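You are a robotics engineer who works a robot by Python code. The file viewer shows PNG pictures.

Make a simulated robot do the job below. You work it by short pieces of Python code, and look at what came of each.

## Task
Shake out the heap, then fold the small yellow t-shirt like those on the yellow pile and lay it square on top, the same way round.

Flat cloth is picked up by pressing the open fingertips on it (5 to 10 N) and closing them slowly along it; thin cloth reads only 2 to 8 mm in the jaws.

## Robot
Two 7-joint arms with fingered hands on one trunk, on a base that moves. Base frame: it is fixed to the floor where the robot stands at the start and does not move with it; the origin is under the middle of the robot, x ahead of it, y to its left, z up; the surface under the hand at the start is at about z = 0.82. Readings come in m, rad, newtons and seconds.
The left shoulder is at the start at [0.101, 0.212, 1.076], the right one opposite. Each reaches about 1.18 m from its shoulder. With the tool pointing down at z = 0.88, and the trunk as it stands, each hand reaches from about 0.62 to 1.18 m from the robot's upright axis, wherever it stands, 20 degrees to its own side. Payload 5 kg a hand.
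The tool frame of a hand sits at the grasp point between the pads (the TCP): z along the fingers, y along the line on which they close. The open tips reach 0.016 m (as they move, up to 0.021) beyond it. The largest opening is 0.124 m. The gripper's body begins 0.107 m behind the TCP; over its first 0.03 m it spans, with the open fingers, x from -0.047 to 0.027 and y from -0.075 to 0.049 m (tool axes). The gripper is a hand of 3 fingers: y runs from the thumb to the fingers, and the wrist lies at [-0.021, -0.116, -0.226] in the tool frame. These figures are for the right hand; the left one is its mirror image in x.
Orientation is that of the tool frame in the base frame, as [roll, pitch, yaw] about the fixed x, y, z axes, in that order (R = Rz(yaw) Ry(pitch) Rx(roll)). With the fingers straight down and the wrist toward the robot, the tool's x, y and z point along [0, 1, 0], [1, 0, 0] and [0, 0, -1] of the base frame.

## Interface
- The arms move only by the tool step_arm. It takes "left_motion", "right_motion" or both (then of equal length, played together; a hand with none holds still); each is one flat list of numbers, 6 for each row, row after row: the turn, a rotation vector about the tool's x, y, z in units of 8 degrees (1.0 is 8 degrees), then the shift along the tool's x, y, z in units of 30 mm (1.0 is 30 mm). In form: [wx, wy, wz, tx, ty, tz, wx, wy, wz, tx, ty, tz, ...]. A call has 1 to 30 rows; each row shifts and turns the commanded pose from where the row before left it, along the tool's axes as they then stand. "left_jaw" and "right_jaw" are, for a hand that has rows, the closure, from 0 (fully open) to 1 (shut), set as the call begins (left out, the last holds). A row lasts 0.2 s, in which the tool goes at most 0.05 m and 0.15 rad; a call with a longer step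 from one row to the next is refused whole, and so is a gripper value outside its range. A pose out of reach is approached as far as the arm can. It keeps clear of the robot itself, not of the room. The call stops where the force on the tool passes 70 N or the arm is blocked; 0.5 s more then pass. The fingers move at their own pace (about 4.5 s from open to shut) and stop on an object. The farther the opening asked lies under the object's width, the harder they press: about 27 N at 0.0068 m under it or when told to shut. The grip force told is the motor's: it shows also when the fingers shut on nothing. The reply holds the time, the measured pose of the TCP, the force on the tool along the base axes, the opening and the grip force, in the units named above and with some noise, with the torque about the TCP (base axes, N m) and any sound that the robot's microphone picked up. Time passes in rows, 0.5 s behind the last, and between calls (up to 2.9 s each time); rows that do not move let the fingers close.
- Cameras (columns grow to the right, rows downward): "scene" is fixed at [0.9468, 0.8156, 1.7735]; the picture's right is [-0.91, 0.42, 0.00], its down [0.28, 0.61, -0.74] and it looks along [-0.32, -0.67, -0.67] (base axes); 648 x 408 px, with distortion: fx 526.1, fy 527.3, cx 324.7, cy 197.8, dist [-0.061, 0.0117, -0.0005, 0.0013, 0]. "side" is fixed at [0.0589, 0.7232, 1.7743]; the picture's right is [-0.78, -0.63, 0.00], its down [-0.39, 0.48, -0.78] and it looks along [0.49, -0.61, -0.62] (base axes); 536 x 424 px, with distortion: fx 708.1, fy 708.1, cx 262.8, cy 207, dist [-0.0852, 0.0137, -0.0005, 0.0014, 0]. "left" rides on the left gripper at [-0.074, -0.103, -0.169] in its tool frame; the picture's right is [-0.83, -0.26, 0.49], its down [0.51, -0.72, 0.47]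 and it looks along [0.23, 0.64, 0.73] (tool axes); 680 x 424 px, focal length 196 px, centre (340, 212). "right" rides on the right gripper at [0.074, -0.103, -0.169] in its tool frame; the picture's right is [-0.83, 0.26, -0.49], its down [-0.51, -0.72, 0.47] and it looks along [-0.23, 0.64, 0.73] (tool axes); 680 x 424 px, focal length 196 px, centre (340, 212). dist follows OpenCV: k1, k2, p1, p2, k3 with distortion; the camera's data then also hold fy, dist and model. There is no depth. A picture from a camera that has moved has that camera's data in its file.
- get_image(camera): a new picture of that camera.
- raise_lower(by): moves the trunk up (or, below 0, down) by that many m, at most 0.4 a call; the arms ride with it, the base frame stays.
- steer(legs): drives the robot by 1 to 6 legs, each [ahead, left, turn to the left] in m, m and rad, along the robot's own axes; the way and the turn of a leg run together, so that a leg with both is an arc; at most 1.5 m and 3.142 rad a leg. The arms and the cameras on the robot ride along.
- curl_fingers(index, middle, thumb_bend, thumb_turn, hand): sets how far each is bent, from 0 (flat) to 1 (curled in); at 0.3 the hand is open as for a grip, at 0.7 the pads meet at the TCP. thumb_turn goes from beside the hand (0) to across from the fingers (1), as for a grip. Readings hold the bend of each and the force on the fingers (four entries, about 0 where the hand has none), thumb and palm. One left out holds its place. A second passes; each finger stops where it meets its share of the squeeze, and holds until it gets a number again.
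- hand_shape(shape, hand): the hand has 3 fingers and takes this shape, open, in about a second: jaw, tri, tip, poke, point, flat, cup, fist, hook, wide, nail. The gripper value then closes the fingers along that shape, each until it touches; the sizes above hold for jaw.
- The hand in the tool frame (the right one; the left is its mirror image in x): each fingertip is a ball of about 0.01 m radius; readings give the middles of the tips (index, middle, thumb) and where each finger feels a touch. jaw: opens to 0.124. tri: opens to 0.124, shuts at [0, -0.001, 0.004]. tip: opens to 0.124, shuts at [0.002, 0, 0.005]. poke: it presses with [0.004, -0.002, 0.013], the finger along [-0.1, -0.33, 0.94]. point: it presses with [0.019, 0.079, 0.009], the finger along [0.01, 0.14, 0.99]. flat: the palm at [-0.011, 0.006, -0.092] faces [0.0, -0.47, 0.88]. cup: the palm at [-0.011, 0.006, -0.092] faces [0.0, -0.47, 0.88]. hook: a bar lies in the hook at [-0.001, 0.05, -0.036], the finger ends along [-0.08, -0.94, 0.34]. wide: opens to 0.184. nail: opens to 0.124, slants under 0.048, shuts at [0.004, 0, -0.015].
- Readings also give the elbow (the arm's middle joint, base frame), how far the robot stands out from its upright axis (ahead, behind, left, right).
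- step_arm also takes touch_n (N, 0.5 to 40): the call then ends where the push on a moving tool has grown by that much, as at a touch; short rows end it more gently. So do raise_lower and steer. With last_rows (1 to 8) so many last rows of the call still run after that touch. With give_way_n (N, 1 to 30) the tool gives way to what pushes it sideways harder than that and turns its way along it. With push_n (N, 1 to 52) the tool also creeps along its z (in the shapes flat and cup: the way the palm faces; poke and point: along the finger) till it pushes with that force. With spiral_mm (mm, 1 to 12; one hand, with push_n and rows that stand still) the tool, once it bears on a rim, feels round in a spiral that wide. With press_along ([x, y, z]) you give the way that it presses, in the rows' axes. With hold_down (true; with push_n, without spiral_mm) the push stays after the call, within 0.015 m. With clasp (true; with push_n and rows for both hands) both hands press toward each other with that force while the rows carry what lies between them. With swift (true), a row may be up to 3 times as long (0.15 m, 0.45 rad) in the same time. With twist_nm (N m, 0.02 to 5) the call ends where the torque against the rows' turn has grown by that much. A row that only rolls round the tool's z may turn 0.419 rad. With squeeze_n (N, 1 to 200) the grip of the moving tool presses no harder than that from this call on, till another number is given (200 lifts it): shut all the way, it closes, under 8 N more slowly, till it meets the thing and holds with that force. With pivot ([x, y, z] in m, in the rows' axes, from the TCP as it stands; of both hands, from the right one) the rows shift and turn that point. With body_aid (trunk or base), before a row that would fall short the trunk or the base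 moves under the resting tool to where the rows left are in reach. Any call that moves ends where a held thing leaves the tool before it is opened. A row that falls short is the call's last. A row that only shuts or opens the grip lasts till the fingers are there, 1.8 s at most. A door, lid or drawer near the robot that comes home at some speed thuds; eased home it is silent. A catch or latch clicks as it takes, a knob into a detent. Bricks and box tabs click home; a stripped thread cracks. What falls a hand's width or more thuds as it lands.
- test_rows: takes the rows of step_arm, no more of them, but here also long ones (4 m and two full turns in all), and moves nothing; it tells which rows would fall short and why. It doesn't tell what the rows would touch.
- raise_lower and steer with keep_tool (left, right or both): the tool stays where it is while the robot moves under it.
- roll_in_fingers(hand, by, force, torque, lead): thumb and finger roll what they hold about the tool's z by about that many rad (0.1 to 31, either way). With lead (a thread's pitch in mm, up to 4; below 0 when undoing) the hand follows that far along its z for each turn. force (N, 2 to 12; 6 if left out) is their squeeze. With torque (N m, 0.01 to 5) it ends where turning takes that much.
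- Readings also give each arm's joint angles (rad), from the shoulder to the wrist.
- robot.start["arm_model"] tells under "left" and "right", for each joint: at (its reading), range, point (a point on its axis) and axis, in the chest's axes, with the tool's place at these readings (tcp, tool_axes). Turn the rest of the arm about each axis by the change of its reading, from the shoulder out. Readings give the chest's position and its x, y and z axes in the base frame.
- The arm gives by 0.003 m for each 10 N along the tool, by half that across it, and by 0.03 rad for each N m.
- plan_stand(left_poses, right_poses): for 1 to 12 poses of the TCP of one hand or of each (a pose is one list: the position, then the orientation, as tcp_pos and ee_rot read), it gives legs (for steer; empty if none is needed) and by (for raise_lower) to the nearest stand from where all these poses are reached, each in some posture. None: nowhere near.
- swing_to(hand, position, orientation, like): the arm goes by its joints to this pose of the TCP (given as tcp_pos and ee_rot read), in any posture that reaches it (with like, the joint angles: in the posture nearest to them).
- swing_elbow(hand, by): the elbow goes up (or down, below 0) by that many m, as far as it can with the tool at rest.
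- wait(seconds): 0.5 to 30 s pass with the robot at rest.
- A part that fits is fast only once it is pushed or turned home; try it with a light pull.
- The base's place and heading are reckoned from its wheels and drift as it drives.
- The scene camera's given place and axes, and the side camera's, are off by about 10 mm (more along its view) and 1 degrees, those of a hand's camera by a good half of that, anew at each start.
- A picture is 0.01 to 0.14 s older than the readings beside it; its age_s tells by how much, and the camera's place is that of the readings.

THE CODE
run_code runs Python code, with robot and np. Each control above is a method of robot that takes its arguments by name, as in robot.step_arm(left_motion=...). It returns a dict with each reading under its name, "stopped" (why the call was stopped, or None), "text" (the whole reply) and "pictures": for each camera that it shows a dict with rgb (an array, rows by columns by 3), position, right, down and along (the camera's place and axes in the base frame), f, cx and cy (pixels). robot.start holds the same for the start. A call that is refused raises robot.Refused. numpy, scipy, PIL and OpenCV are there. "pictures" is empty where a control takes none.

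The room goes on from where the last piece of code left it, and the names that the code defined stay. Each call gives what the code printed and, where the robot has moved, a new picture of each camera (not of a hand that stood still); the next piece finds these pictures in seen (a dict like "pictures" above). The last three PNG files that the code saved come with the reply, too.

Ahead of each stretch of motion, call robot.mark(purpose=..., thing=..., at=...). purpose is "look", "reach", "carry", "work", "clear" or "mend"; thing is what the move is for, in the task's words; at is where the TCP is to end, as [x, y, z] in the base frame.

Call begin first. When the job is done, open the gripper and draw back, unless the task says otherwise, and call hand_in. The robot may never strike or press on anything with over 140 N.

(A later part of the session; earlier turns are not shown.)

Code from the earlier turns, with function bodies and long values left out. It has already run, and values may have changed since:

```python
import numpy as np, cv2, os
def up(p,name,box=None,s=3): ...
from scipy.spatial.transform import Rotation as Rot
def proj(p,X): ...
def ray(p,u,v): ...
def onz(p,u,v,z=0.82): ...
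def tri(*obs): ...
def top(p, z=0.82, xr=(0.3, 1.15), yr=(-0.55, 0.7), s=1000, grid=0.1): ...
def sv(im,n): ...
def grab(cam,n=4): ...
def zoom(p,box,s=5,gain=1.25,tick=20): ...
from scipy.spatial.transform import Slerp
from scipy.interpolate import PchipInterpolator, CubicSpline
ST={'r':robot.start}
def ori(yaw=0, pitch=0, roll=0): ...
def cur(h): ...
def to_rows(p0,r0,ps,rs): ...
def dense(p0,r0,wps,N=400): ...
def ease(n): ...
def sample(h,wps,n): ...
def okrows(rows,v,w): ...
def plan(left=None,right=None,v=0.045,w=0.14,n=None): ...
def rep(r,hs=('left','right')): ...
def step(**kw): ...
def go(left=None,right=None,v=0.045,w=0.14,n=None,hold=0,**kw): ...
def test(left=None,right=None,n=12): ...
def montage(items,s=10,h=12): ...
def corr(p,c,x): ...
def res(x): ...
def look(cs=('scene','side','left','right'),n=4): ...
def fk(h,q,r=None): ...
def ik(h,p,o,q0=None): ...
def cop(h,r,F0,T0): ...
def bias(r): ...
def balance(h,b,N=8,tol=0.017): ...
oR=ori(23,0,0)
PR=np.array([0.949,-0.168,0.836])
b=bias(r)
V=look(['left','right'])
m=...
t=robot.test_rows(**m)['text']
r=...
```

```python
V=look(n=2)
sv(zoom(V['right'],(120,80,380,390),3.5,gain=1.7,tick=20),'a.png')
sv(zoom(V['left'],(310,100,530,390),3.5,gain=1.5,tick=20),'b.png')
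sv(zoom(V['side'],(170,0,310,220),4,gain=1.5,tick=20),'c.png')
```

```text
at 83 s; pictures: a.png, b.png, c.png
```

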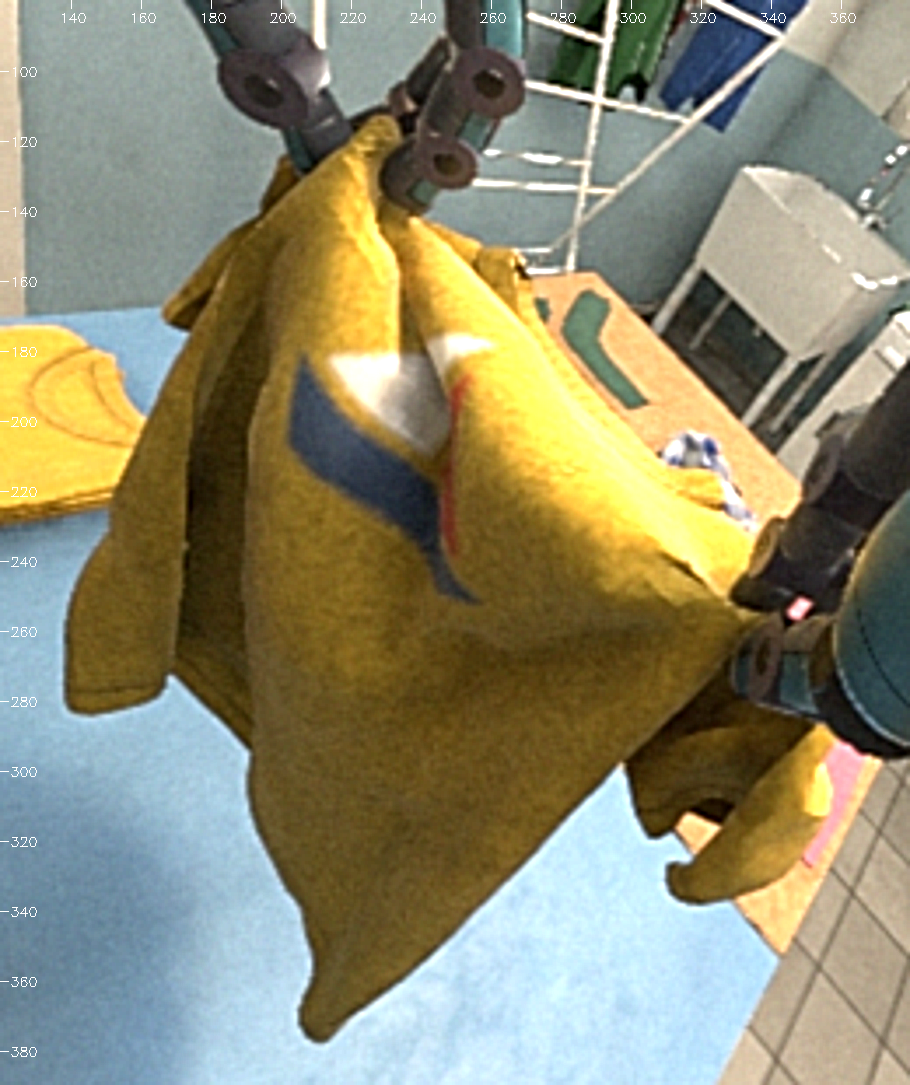

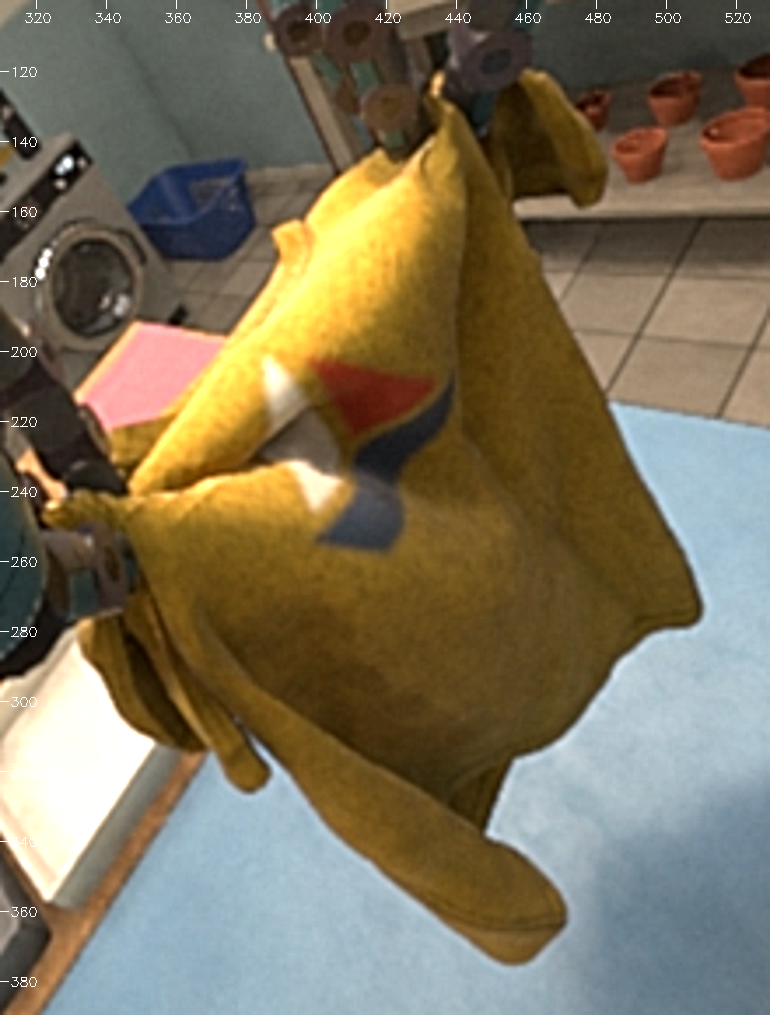

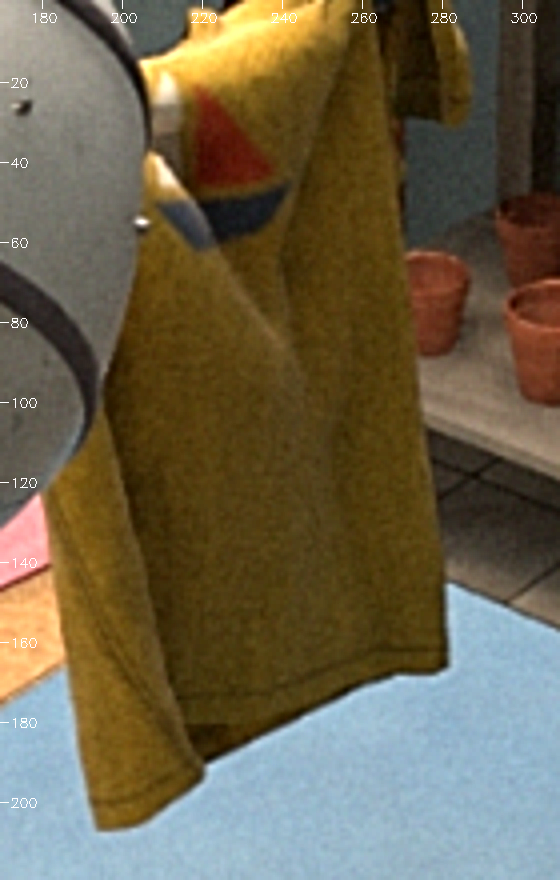

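```python
print(tri((V['right'],211,377),(V['left'],510,276),(V['side'],281,166)))
print(tri((V['right'],141,282),(V['left'],458,374),(V['side'],196,206)))
robot.mark(purpose="work",thing="small yellow t-shirt (shake out)",at=[0.83,-0.205,1.28])
oLh=ori(-88,10); oRh=ori(28,12)
m=plan(left=[((0.83,0.005,1.28),oLh)],right=[((0.83,-0.205,1.28),oRh)])
def extend(m,h,p,o,ds):
    ps=p+np.cumsum(np.array(ds,float),0); m[h+'_motion']=m[h+'_motion']+to_rows(np.array(p,float),o,ps,[o]*len(ps))
d=np.array([0.035,0,0.115]); z=np.zeros(3)
ds=[d,z,-d,z]*3+[z]*2
extend(m,'left',np.array([0.83,0.005,1.28]),oLh,ds); extend(m,'right',np.array([0.83,-0.205,1.28]),oRh,ds)
print(len(m['left_motion'])//6); t=robot.test_rows(**m)['text']; print(t[:400])
```

```text
(array([ 0.76389235, -0.19266516,  0.97404404]), [array([-0.9, -2.1]), array([ 0. , -2.5]), array([0.4, 1.4])])
(array([0.7713125 , 0.01956029, 0.99094989]), [array([ 5.5, -9.3]), array([-1.4, -3. ]), array([8.9, 4.5])])
23
left hand would fall short: row 10, 11, 14, 15, 18, 19 (row 10: the arm is stretched; short by 0.018 m and 0.0 rad; another posture of the arm reaches the last pose; with body_aid the robot looks for a place from which the rows are in reach)
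right hand would fall short: row 10, 11, 14, 15, 18, 19 (row 10: joint 7 at its end (1 is at the shoulder); short by 0.012 m and 0.0 rad; another posture of t
at 83 s; pictures: scene, side
```

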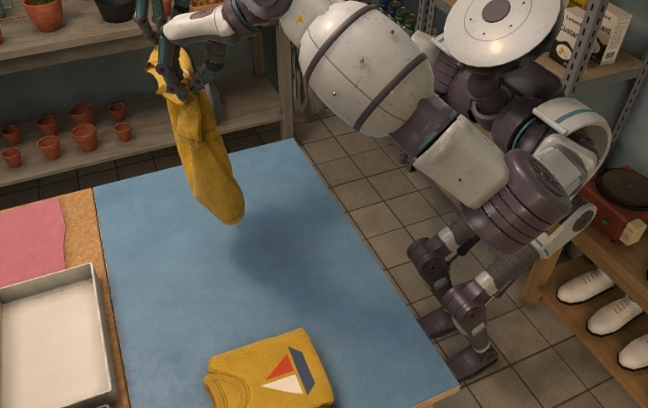

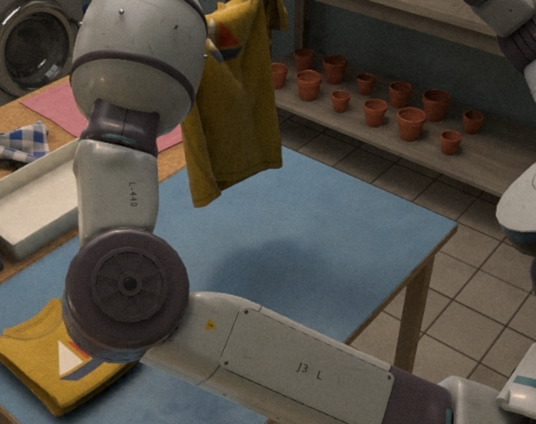

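```python
oLh=ori(-88,5,15); oRh=ori(26,10)
pl=np.array([0.81,0.005,1.215]); pr=np.array([0.81,-0.205,1.215])
robot.mark(purpose="work",thing="small yellow t-shirt (shake out)",at=list(pr))
m=plan(left=[(pl,oLh)],right=[(pr,oRh)])
extend(m,'left',pl,oLh,ds); extend(m,'right',pr,oRh,ds)
t=robot.test_rows(**m)['text']; print(t[:200])
if t.startswith('every'):
    r=step(**m,swift=True); rep(r); print(r['right_fingertips'],r['left_fingertips'])
    V=look(n=2)
    sv(zoom(V['right'],(100,80,380,424),3,gain=1.7,tick=20),'a.png')
    sv(zoom(V['left'],(280,100,600,424),3,gain=1.5,tick=20),'b.png')
```

```text
every row is in reach
left fingertips at the last pose, as now bent (base frame): [[0.803, -0.013, 1.212], [0.826, 0.001, 1.215], [0.808, 0.01, 1.213]]
right fingertips at the last pose, as now bent (
t 88.5 stopped None
left [0.8094 0.0046 1.2151] [ 3.049 -0.259  0.038] F [0.6, -1.4, -0.9] w 0.0033 g 26.8 elb [0.515, 0.421, 1.1991]
right [ 0.8097 -0.2047  1.2151] [ 2.967 -0.005  2.024] F [-0.5, 0.6, -0.1] w 0.0 g 26.8 elb [0.418, -0.557, 1.1792]
[[0.0089, 0.0032, 0.0051], [-0.016, 0.0031, 0.004], [-0.0009, -0.0137, 0.0039]] [[-0.0081, 0.0174, 0.0039], [0.016, 0.0019, 0.0047], [-0.0045, -0.0055, 0.0012]]
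at 89 s; pictures: scene, right, left, side, a.png, b.png
```

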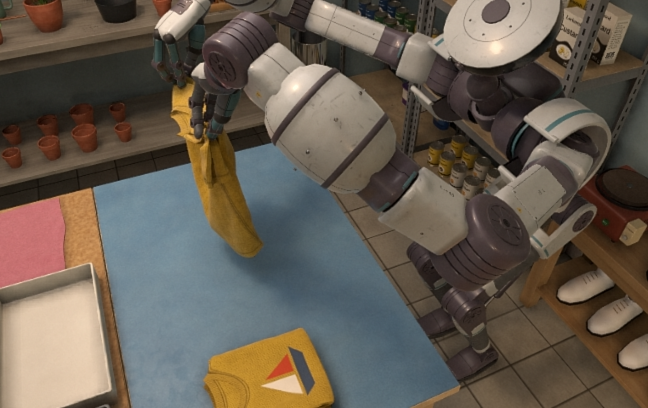

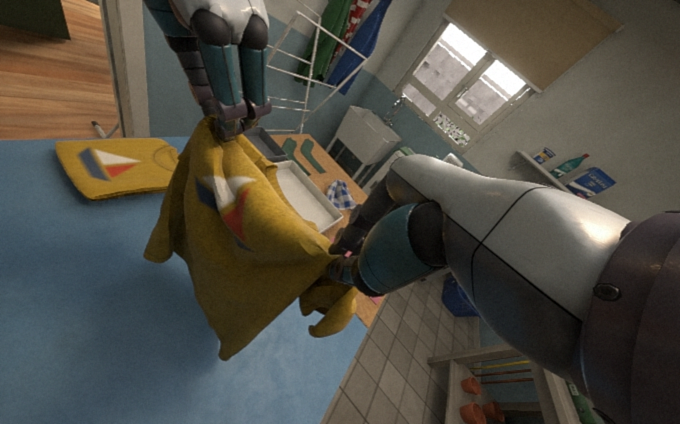

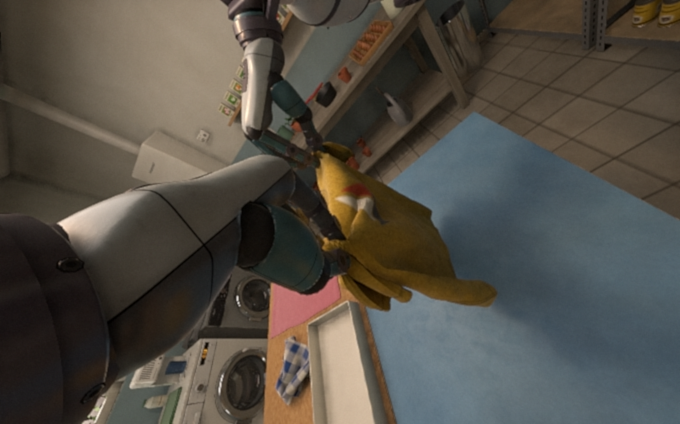

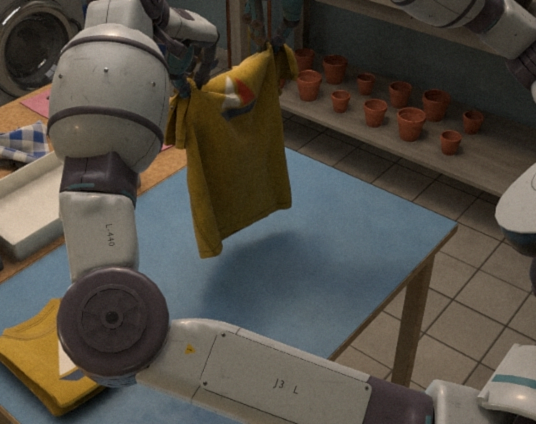

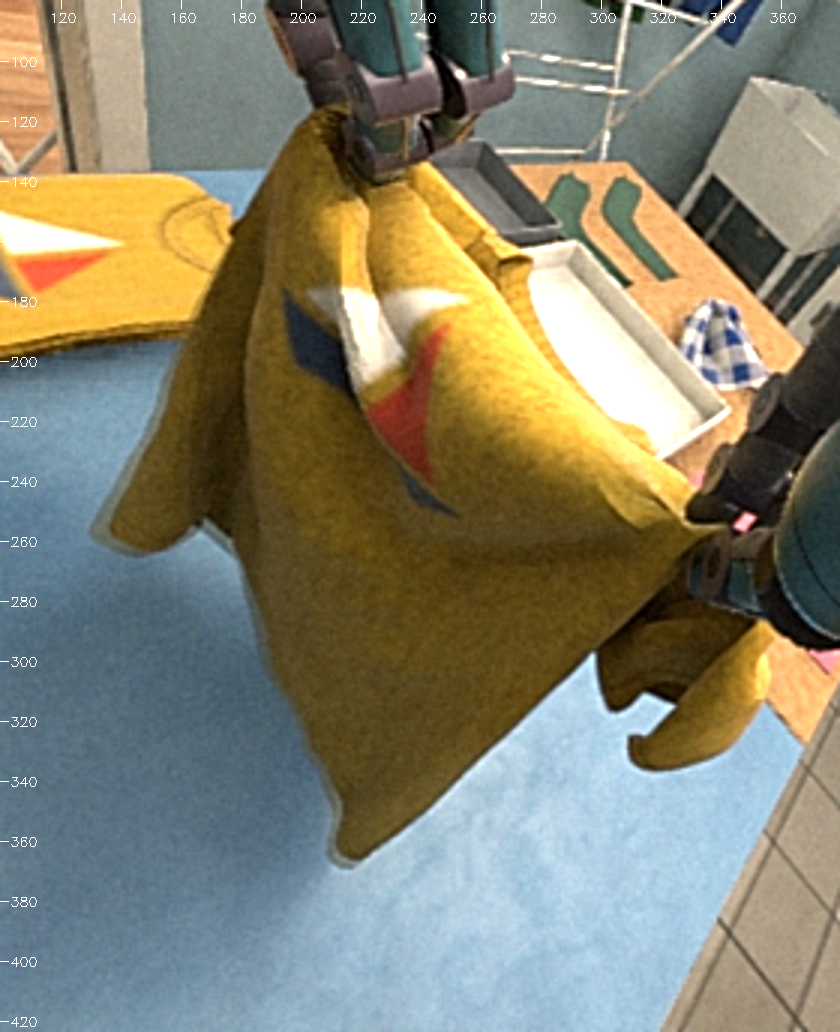

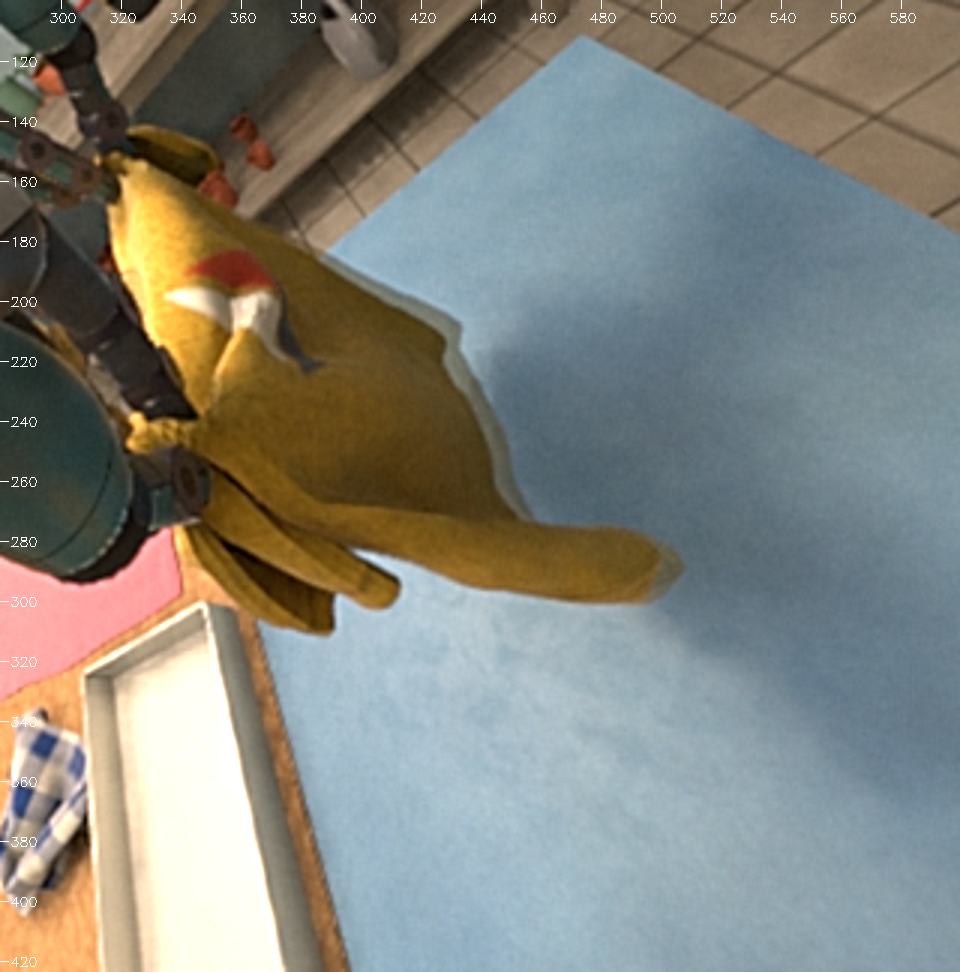

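```python
V=look(n=1)
sv(zoom(V['side'],(150,30,320,270),4,gain=1.7,tick=10),'a.png')
sv(zoom(V['scene'],(150,60,290,270),5,gain=1.4,tick=10),'b.png')
sv(zoom(V['right'],(100,180,380,400),4,gain=1.8,tick=20),'c.png')
```

```text
at 93 s; pictures: a.png, b.png, c.png
```

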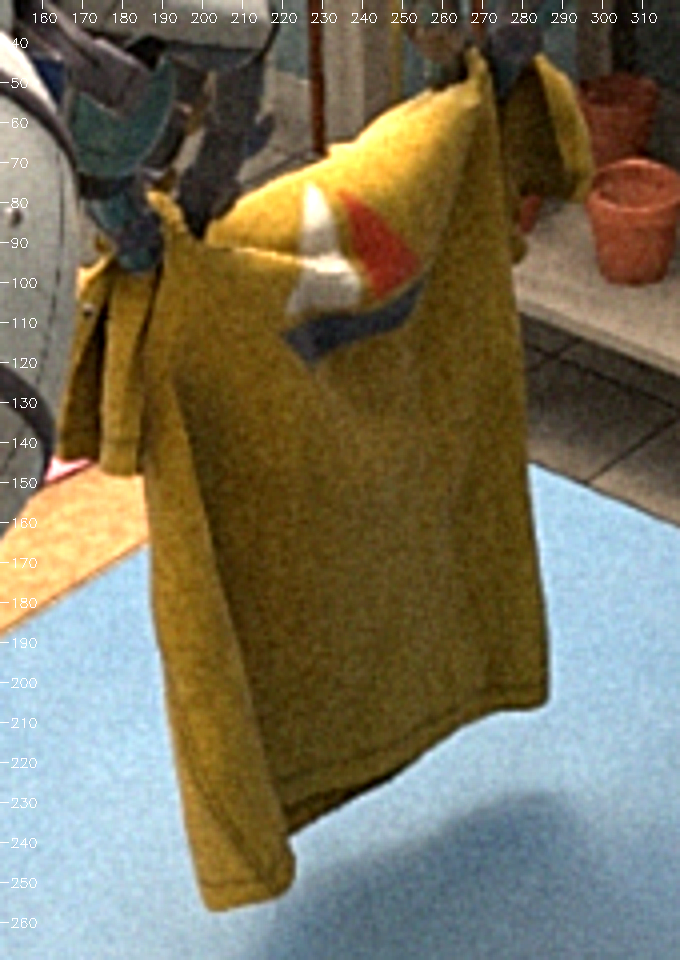

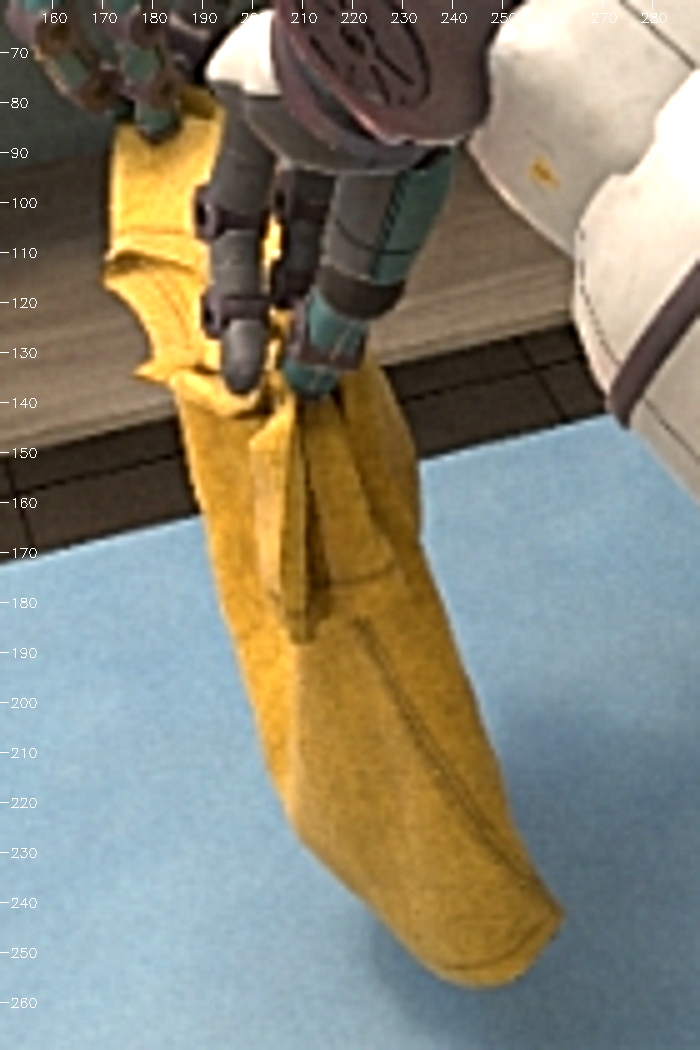

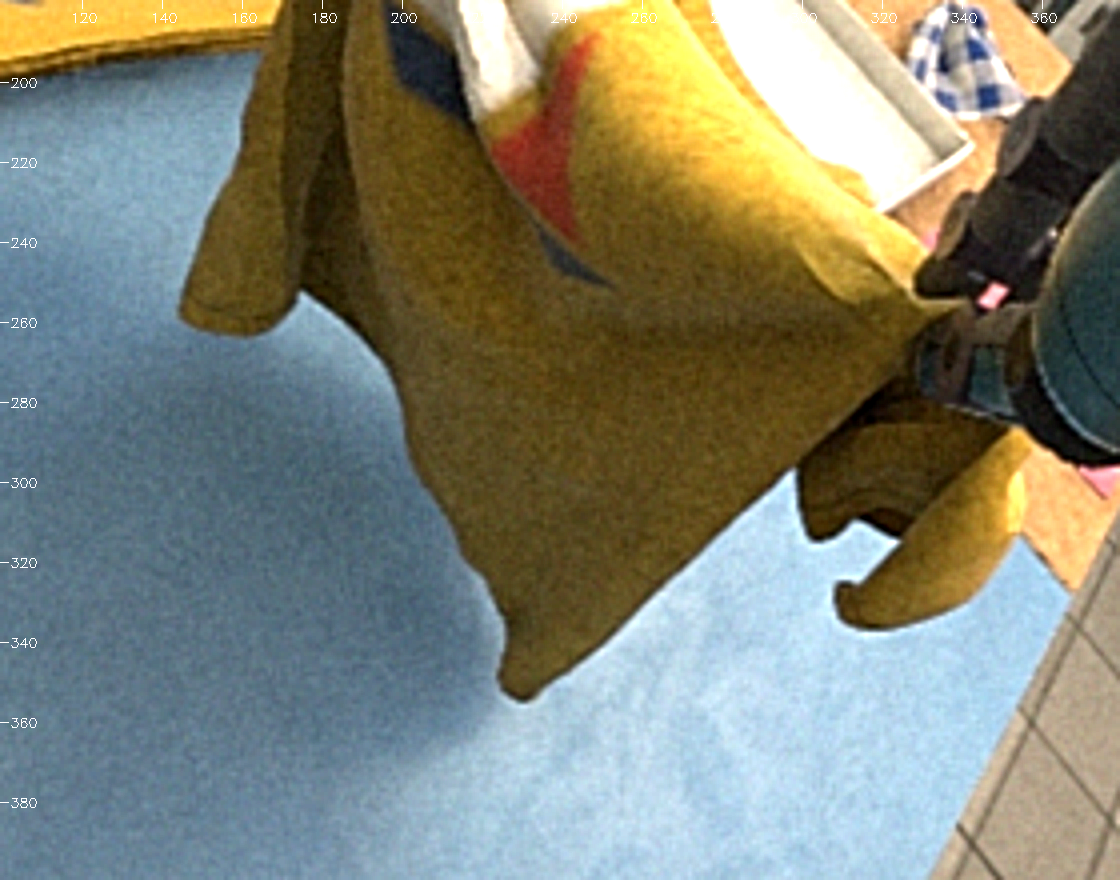

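```python
print('side seam bottom',tri((V['side'],221,252),(V['scene'],262,243)))
print('low',tri((V['side'],202,257),(V['scene'],245,257)))
print('right corner',tri((V['side'],286,205),(V['right'],230,354)))
print('fold root',tri((V['side'],222,238),(V['right'],175,252)))
print('armpit',tri((V['side'],189,160),(V['scene'],220,183)))
print(onz(V['scene'],209,228,0.87))
```

```text
side seam bottom (array([0.73492182, 0.02273655, 0.91138712]), [array([-0.6,  1.3]), array([-0.4, -1. ])])
low (array([0.77754713, 0.02789759, 0.88318499]), [array([ 0.3, -0.7]), array([0.3, 0.6])])
right corner (array([ 0.75519243, -0.20084722,  0.87894027]), [array([0.4, 0.1]), array([ 0.3, -0.6])])
fold root (array([0.75737296, 0.00458278, 0.92927147]), [array([-4.4, -2.2]), array([-3.9,  4.3])])
armpit (array([0.80329069, 0.01452189, 1.09151118]), [array([ 1.4, -3.9]), array([1.3, 3.5])])
[ 0.82695789 -0.10926973  0.87      ]
at 93 s; pictures: none, as the robot has not moved
```

```python
def pair(c,phi,half=0.105):
    e=np.array([-np.sin(np.radians(phi)),np.cos(np.radians(phi)),0])*half; c=np.array(c,float); return c+e,c-e
WP=[((0.92,-0.05,1.21),0,(-84,5,28),(22,22)),((1.005,-0.015,1.175),0,(-80,5,38),(18,30))]
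WP2=[((0.985,-0.035,1.145),0,(-80,5,38),(18,30)),((0.90,-0.085,1.075),3,(-80,4,36),(22,28)),((0.79,-0.112,0.975),6,(-80,2,32),(28,24)),((0.69,-0.125,0.885),8,(-80,0,28),(34,18)),((0.64,-0.132,0.853),8,(-80,0,25),(36,15))]
def pw(W): return dict(left=[(pair(c,ph)[0],ori(*a)) for c,ph,a,b in W],right=[(pair(c,ph)[1],ori(*b)) for c,ph,a,b in W])
m=plan(**pw(WP+WP2),n=28); print(robot.test_rows(**m)['text'])
for h in ('left','right'):
    q=None
    for p,o in pw(WP+WP2)[h]:
        q,pts=ik(h,p,o,q); print(h,np.round(q,2),np.round(pts[3],2),np.round(pts[5],2))
```

```text
every row is in reach
left fingertips at the last pose, as now bent (base frame): [[0.623, -0.045, 0.846], [0.642, -0.027, 0.855], [0.622, -0.022, 0.85]]
right fingertips at the last pose, as now bent (base frame): [[0.654, -0.226, 0.849], [0.668, -0.246, 0.85], [0.645, -0.244, 0.846]]
left [ 2.45  0.51 -1.21  1.22  1.8  -1.25 -0.89] [0.52 0.42 1.19] [0.82 0.18 1.41]
left [ 2.39  0.5  -1.24  1.13  1.68 -1.08 -1.02] [0.53 0.41 1.17] [0.87 0.2  1.36]
left [ 2.36  0.54 -1.26  1.25  1.63 -1.04 -0.93] [0.52 0.43 1.15] [0.85 0.18 1.33]
left [ 2.32  0.63 -1.33  1.6   1.48 -0.97 -0.61] [0.51 0.46 1.13] [0.76 0.13 1.26]
left [ 2.25  0.71 -1.41  1.94  1.28 -0.97 -0.26] [0.49 0.5  1.1 ] [0.66 0.1  1.17]
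left [ 2.15  0.74 -1.47  2.19  1.08 -1.01  0.  ] [0.48 0.51 1.06] [0.57 0.08 1.09]
left [ 2.11  0.75 -1.49  2.28  1.02 -1.03  0.11] [0.47 0.51 1.04] [0.53 0.07 1.07]
right [ 2.42  0.75 -1.24  1.53 -1.86  1.11 -2.69] [ 0.46 -0.51  1.17] [ 0.75 -0.25  1.38]
right [ 2.35  0.65 -1.27  1.42 -2.08  0.92 -2.57] [ 0.5  -0.47  1.14] [ 0.81 -0.21  1.31]
right [ 2.31  0.72 -1.28  1.52 -2.11  0.91 -2.53] [ 0.48 -0.5   1.12] [ 0.79 -0.23  1.28]
right [ 2.22  0.94 -1.28  1.77 -2.06  0.85 -2.55] [ 0.41 -0.58  1.09] [ 0.72 -0.29  1.22]
right [ 2.1   1.15 -1.31  2.02 -2.02  0.76 -2.59] [ 0.33 -0.64  1.06] [ 0.64 -0.33  1.13]
right [ 2.01  1.31 -1.38  2.19 -1.98  0.69 -2.68] [ 0.26 -0.66  1.05] [ 0.57 -0.35  1.06]
right [ 1.97  1.38 -1.41  2.28 -1.98  0.68 -2.71] [ 0.22 -0.67  1.05] [ 0.53 -0.35  1.04]
at 93 s; pictures: scene, side
```

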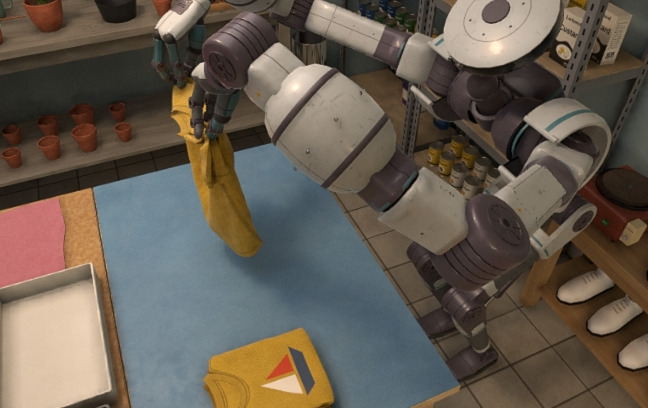

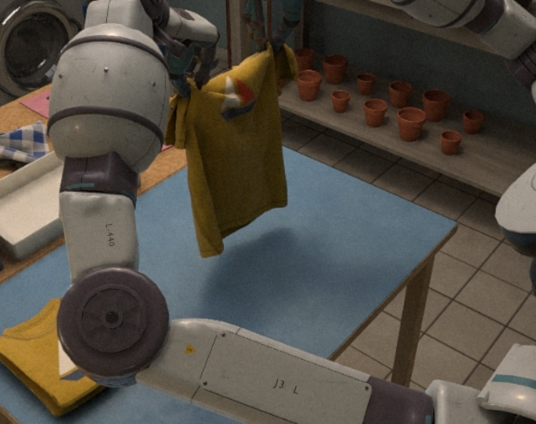

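```python
def plan2(left,right,v=0.04,w=0.14,n=None):
    H={'left':left,'right':right}; PS={};RS={};ds=[]
    for h in H:
        p0,r0=cur(h); PS[h]=[p0]+[np.array(x[0],float) for x in H[h]]; RS[h]=[r0]+[x[1] for x in H[h]]
        ds.append([max(np.linalg.norm(PS[h][i+1]-PS[h][i]),(RS[h][i].inv()*RS[h][i+1]).magnitude()*v/w,1e-5) for i in range(len(H[h]))])
    s=np.concatenate([[0],np.cumsum(np.max(ds,0))]); s/=s[-1]
    for k in ([n] if n else range(1,90)):
        u=ease(k); m={h+'_motion':to_rows(PS[h][0],RS[h][0],PchipInterpolator(s,np.array(PS[h]))(u),Slerp(s,Rot.concatenate(RS[h]))(u)) for h in H}
        if n or all(okrows(x,v,w) for x in m.values()): break
    return m
robot.mark(purpose="work",thing="small yellow t-shirt (lay it out face down)",at=[0.655,-0.236,0.853])
m=plan2(**pw(WP+WP2[:2]),v=0.035); print(len(m['left_motion'])//6)
r=step(**m); rep(r)
V=look(n=2)
sv(zoom(V['scene'],(70,100,300,330),4,gain=1.4,tick=10),'b.png')
```

```text
18
t 96.7 stopped None
left [0.8947 0.0199 1.075 ] [ 3.071 -0.631  0.178] F [0.6, -0.6, -1.7] w 0.0033 g 26.9 elb [0.5048, 0.4652, 1.129]
right [ 0.9054 -0.1902  1.0749] [2.65  0.    1.949] F [0.2, 0.2, -0.3] w 0.0 g 27.6 elb [0.411, -0.5771, 1.091]
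at 98 s; pictures: scene, right, left, side, b.png
```

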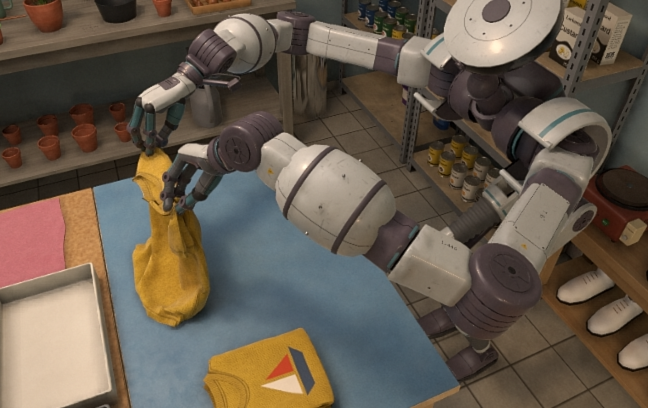

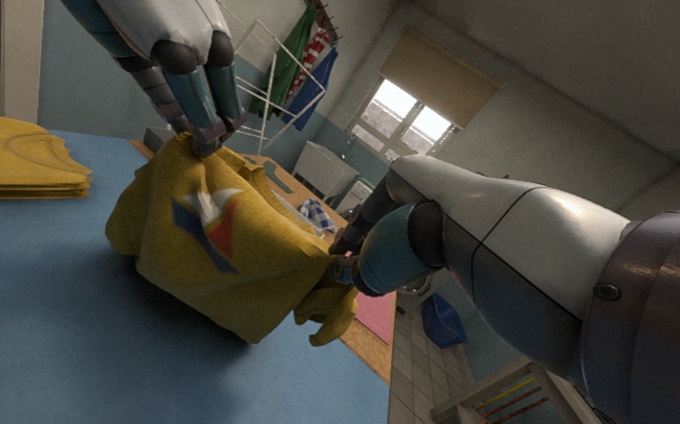

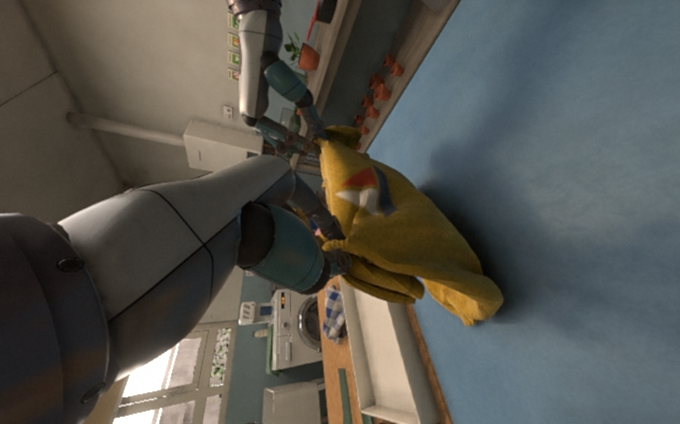

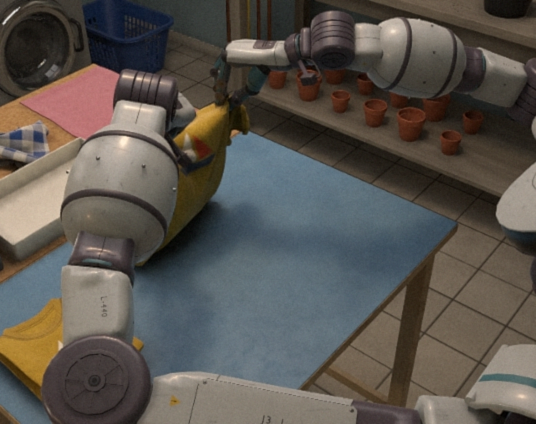

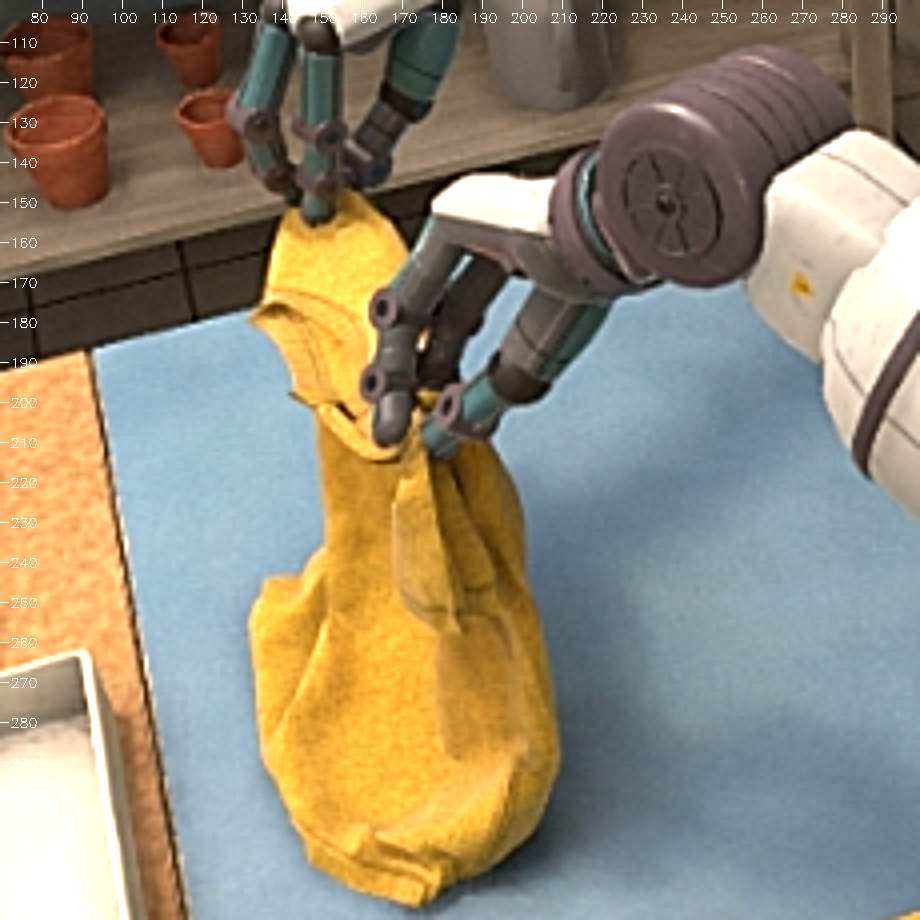

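```python
m=plan2(**pw(WP2[2:]),v=0.03); print(len(m['left_motion'])//6)
r=step(**m); rep(r)
V=look(n=3)
B=((0.5,1.08),(-0.42,0.25),1600,0.05)
sv(top(V['scene'],0.828,*B),'a.png');sv(top(V['right'],0.828,*B),'b.png');sv(top(V['left'],0.828,*B),'c.png')
```

```text
16
t 101.2 stopped None
left [ 0.6251 -0.0266  0.8537] [ 3.14  -0.432  0.174] F [0.8, -1.5, -1.1] w 0.0033 g 27.5 elb [0.4721, 0.5131, 1.0398]
right [ 0.6544 -0.238   0.8536] [ 2.883e+00 -2.000e-03  2.203e+00] F [-0.2, 0.8, -0.3] w 0.0 g 26.8 elb [0.223, -0.675, 1.053]
at 102 s; pictures: scene, right, left, side, a.png, b.png, c.png
```

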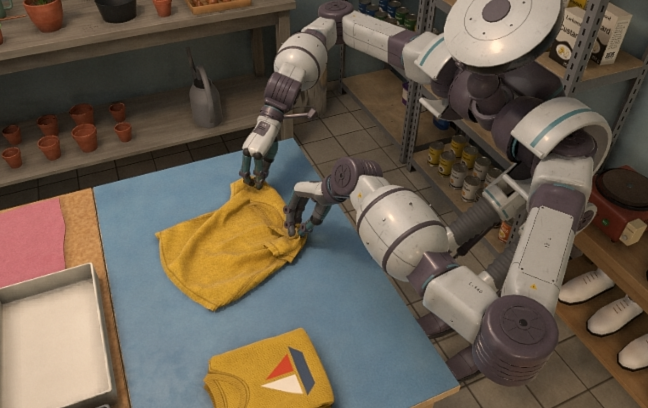

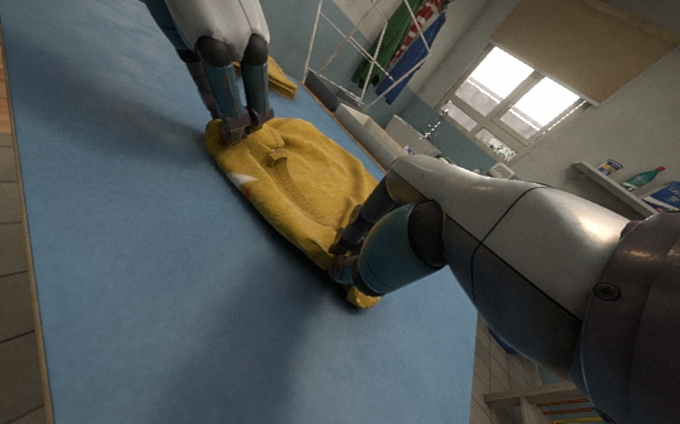

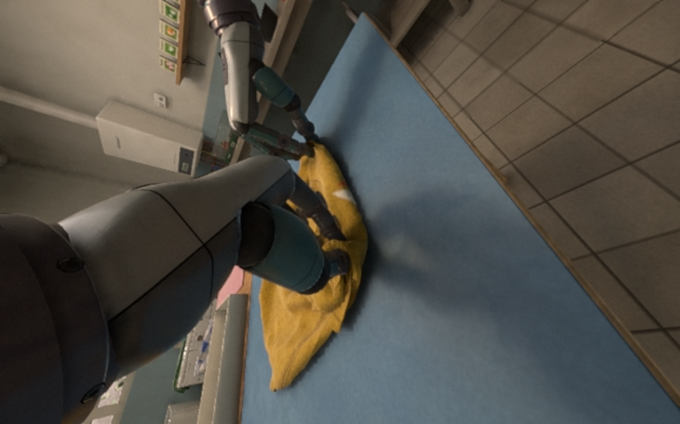

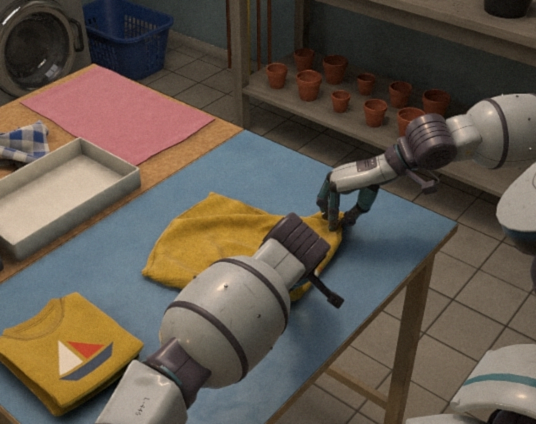

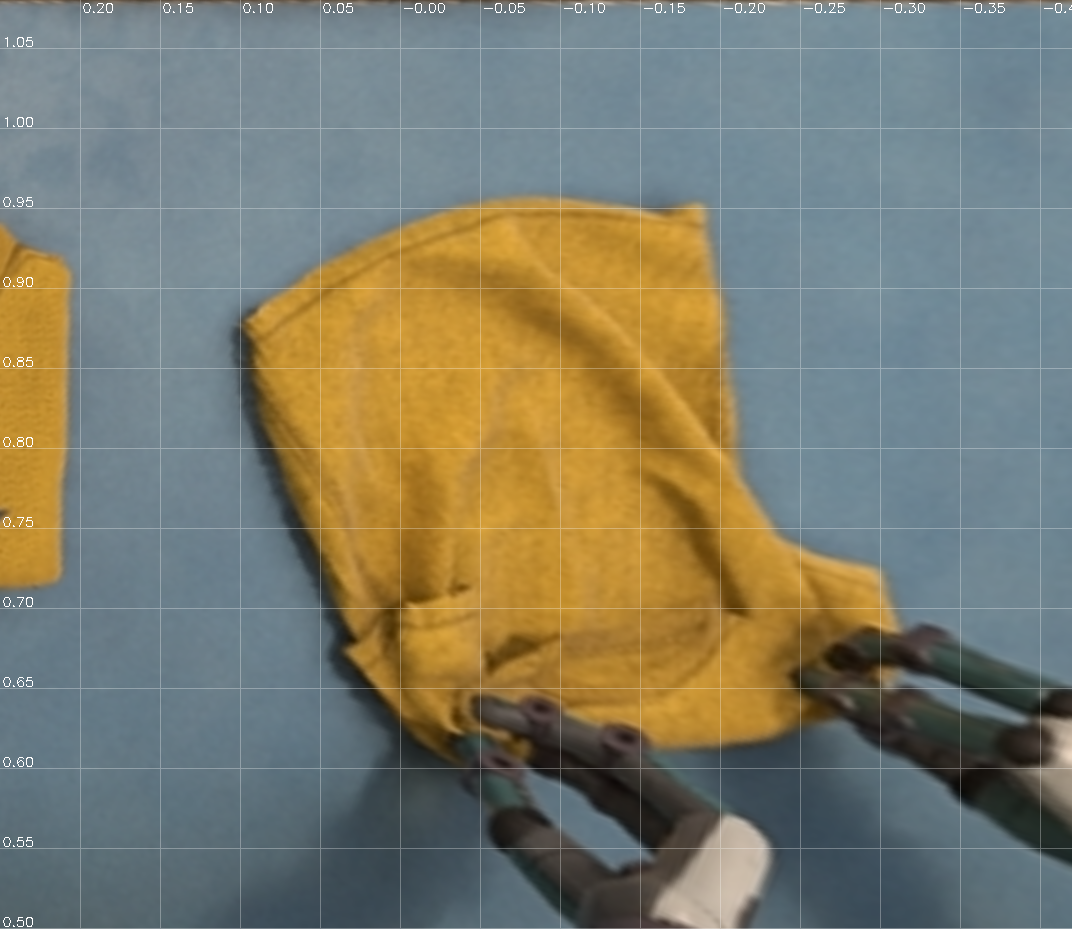

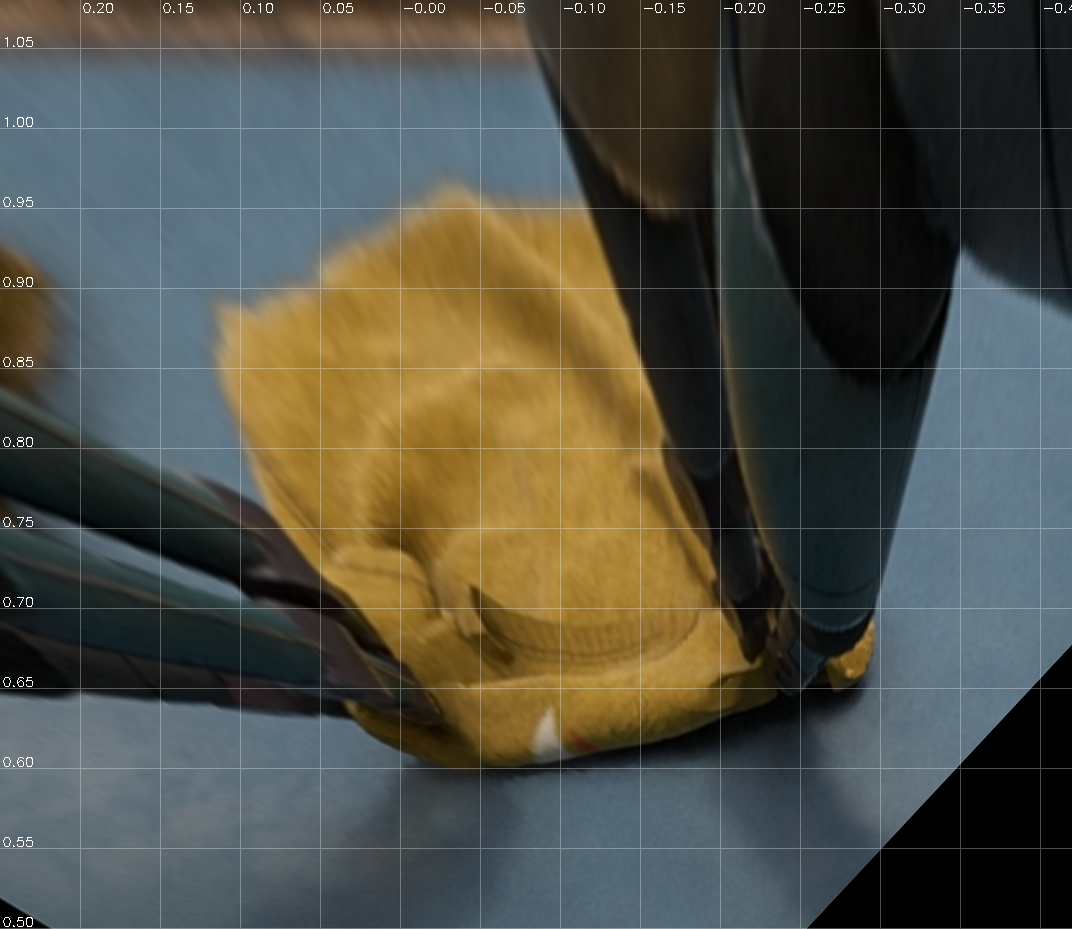

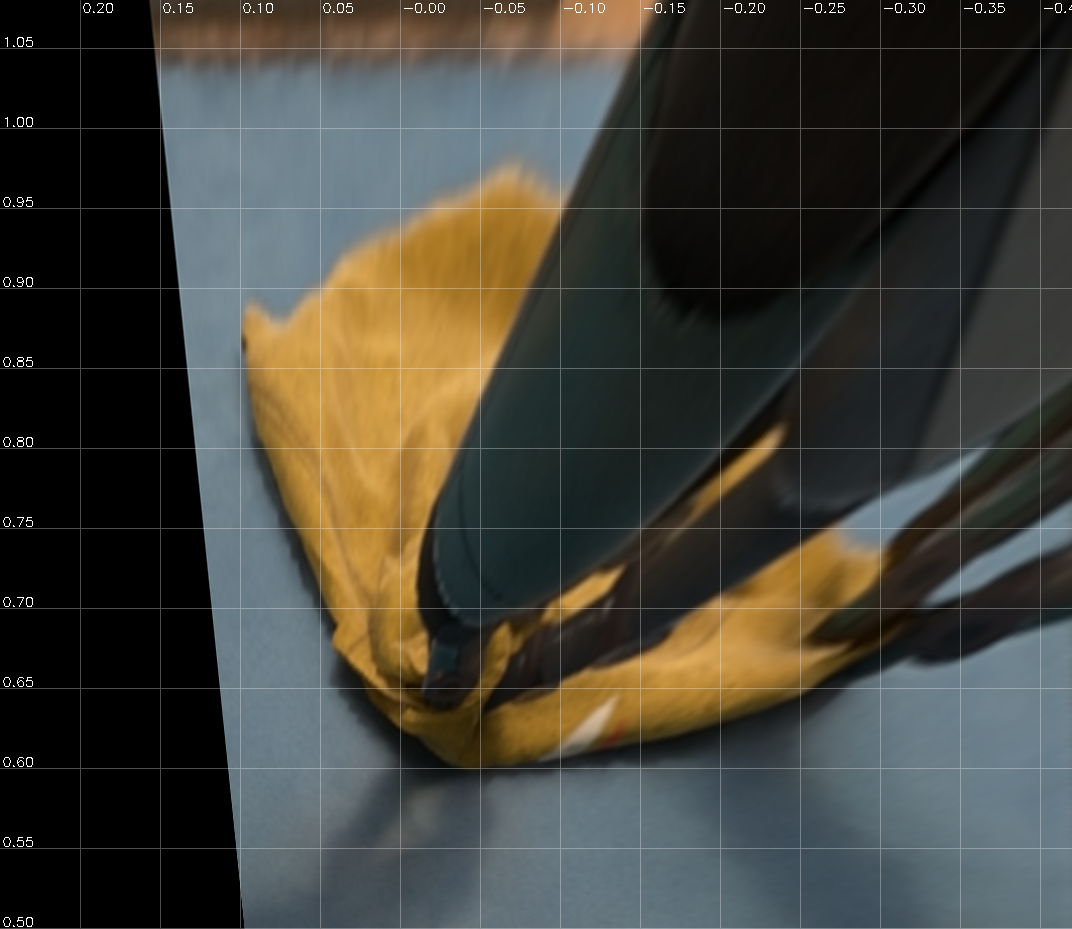

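```python
robot.mark(purpose="clear",thing="small yellow t-shirt",at=[0.66,-0.27,0.96])
pL,rL=cur('left'); pR,rR=cur('right')
r=step(**plan2([(pL+[-0.004,0.004,0.002],rL)],[(pR+[-0.004,-0.002,0.002],rR)],n=4),left_jaw=0.58,right_jaw=0.58)
m=plan2([(pL+[-0.005,0.008,0.045],rL),((0.65,0.04,0.96),ori(-45,0,0))],[(pR+[-0.005,-0.004,0.045],rR),((0.66,-0.27,0.96),ori(15,0,0))])
print(robot.test_rows(**m)['text'][:100])
r=step(**m); rep(r)
V=look(n=4)
B=((0.52,1.0),(-0.38,0.16),2000,0.05)
sv(top(V['scene'],0.83,*B),'a.png');sv(top(V['right'],0.83,*B),'b.png');sv(top(V['left'],0.83,*B),'c.png')
```

```text
every row is in reach
left fingertips at the last pose, as now bent (base frame): [[0.668, 0.008, 0.
t 105.2 stopped None
left [0.6494 0.0395 0.9601] [3.14  0.    0.782] F [0.1, -0.5, -0.2] w 0.0524 g 0.0 elb [0.445, 0.5461, 1.085]
right [ 0.6604 -0.2704  0.9606] [3.141 0.005 1.833] F [-0.2, 0.2, -0.2] w 0.0516 g 0.0 elb [0.282, -0.656, 1.0869]
at 105 s; pictures: scene, right, left, side, a.png, b.png, c.png
```

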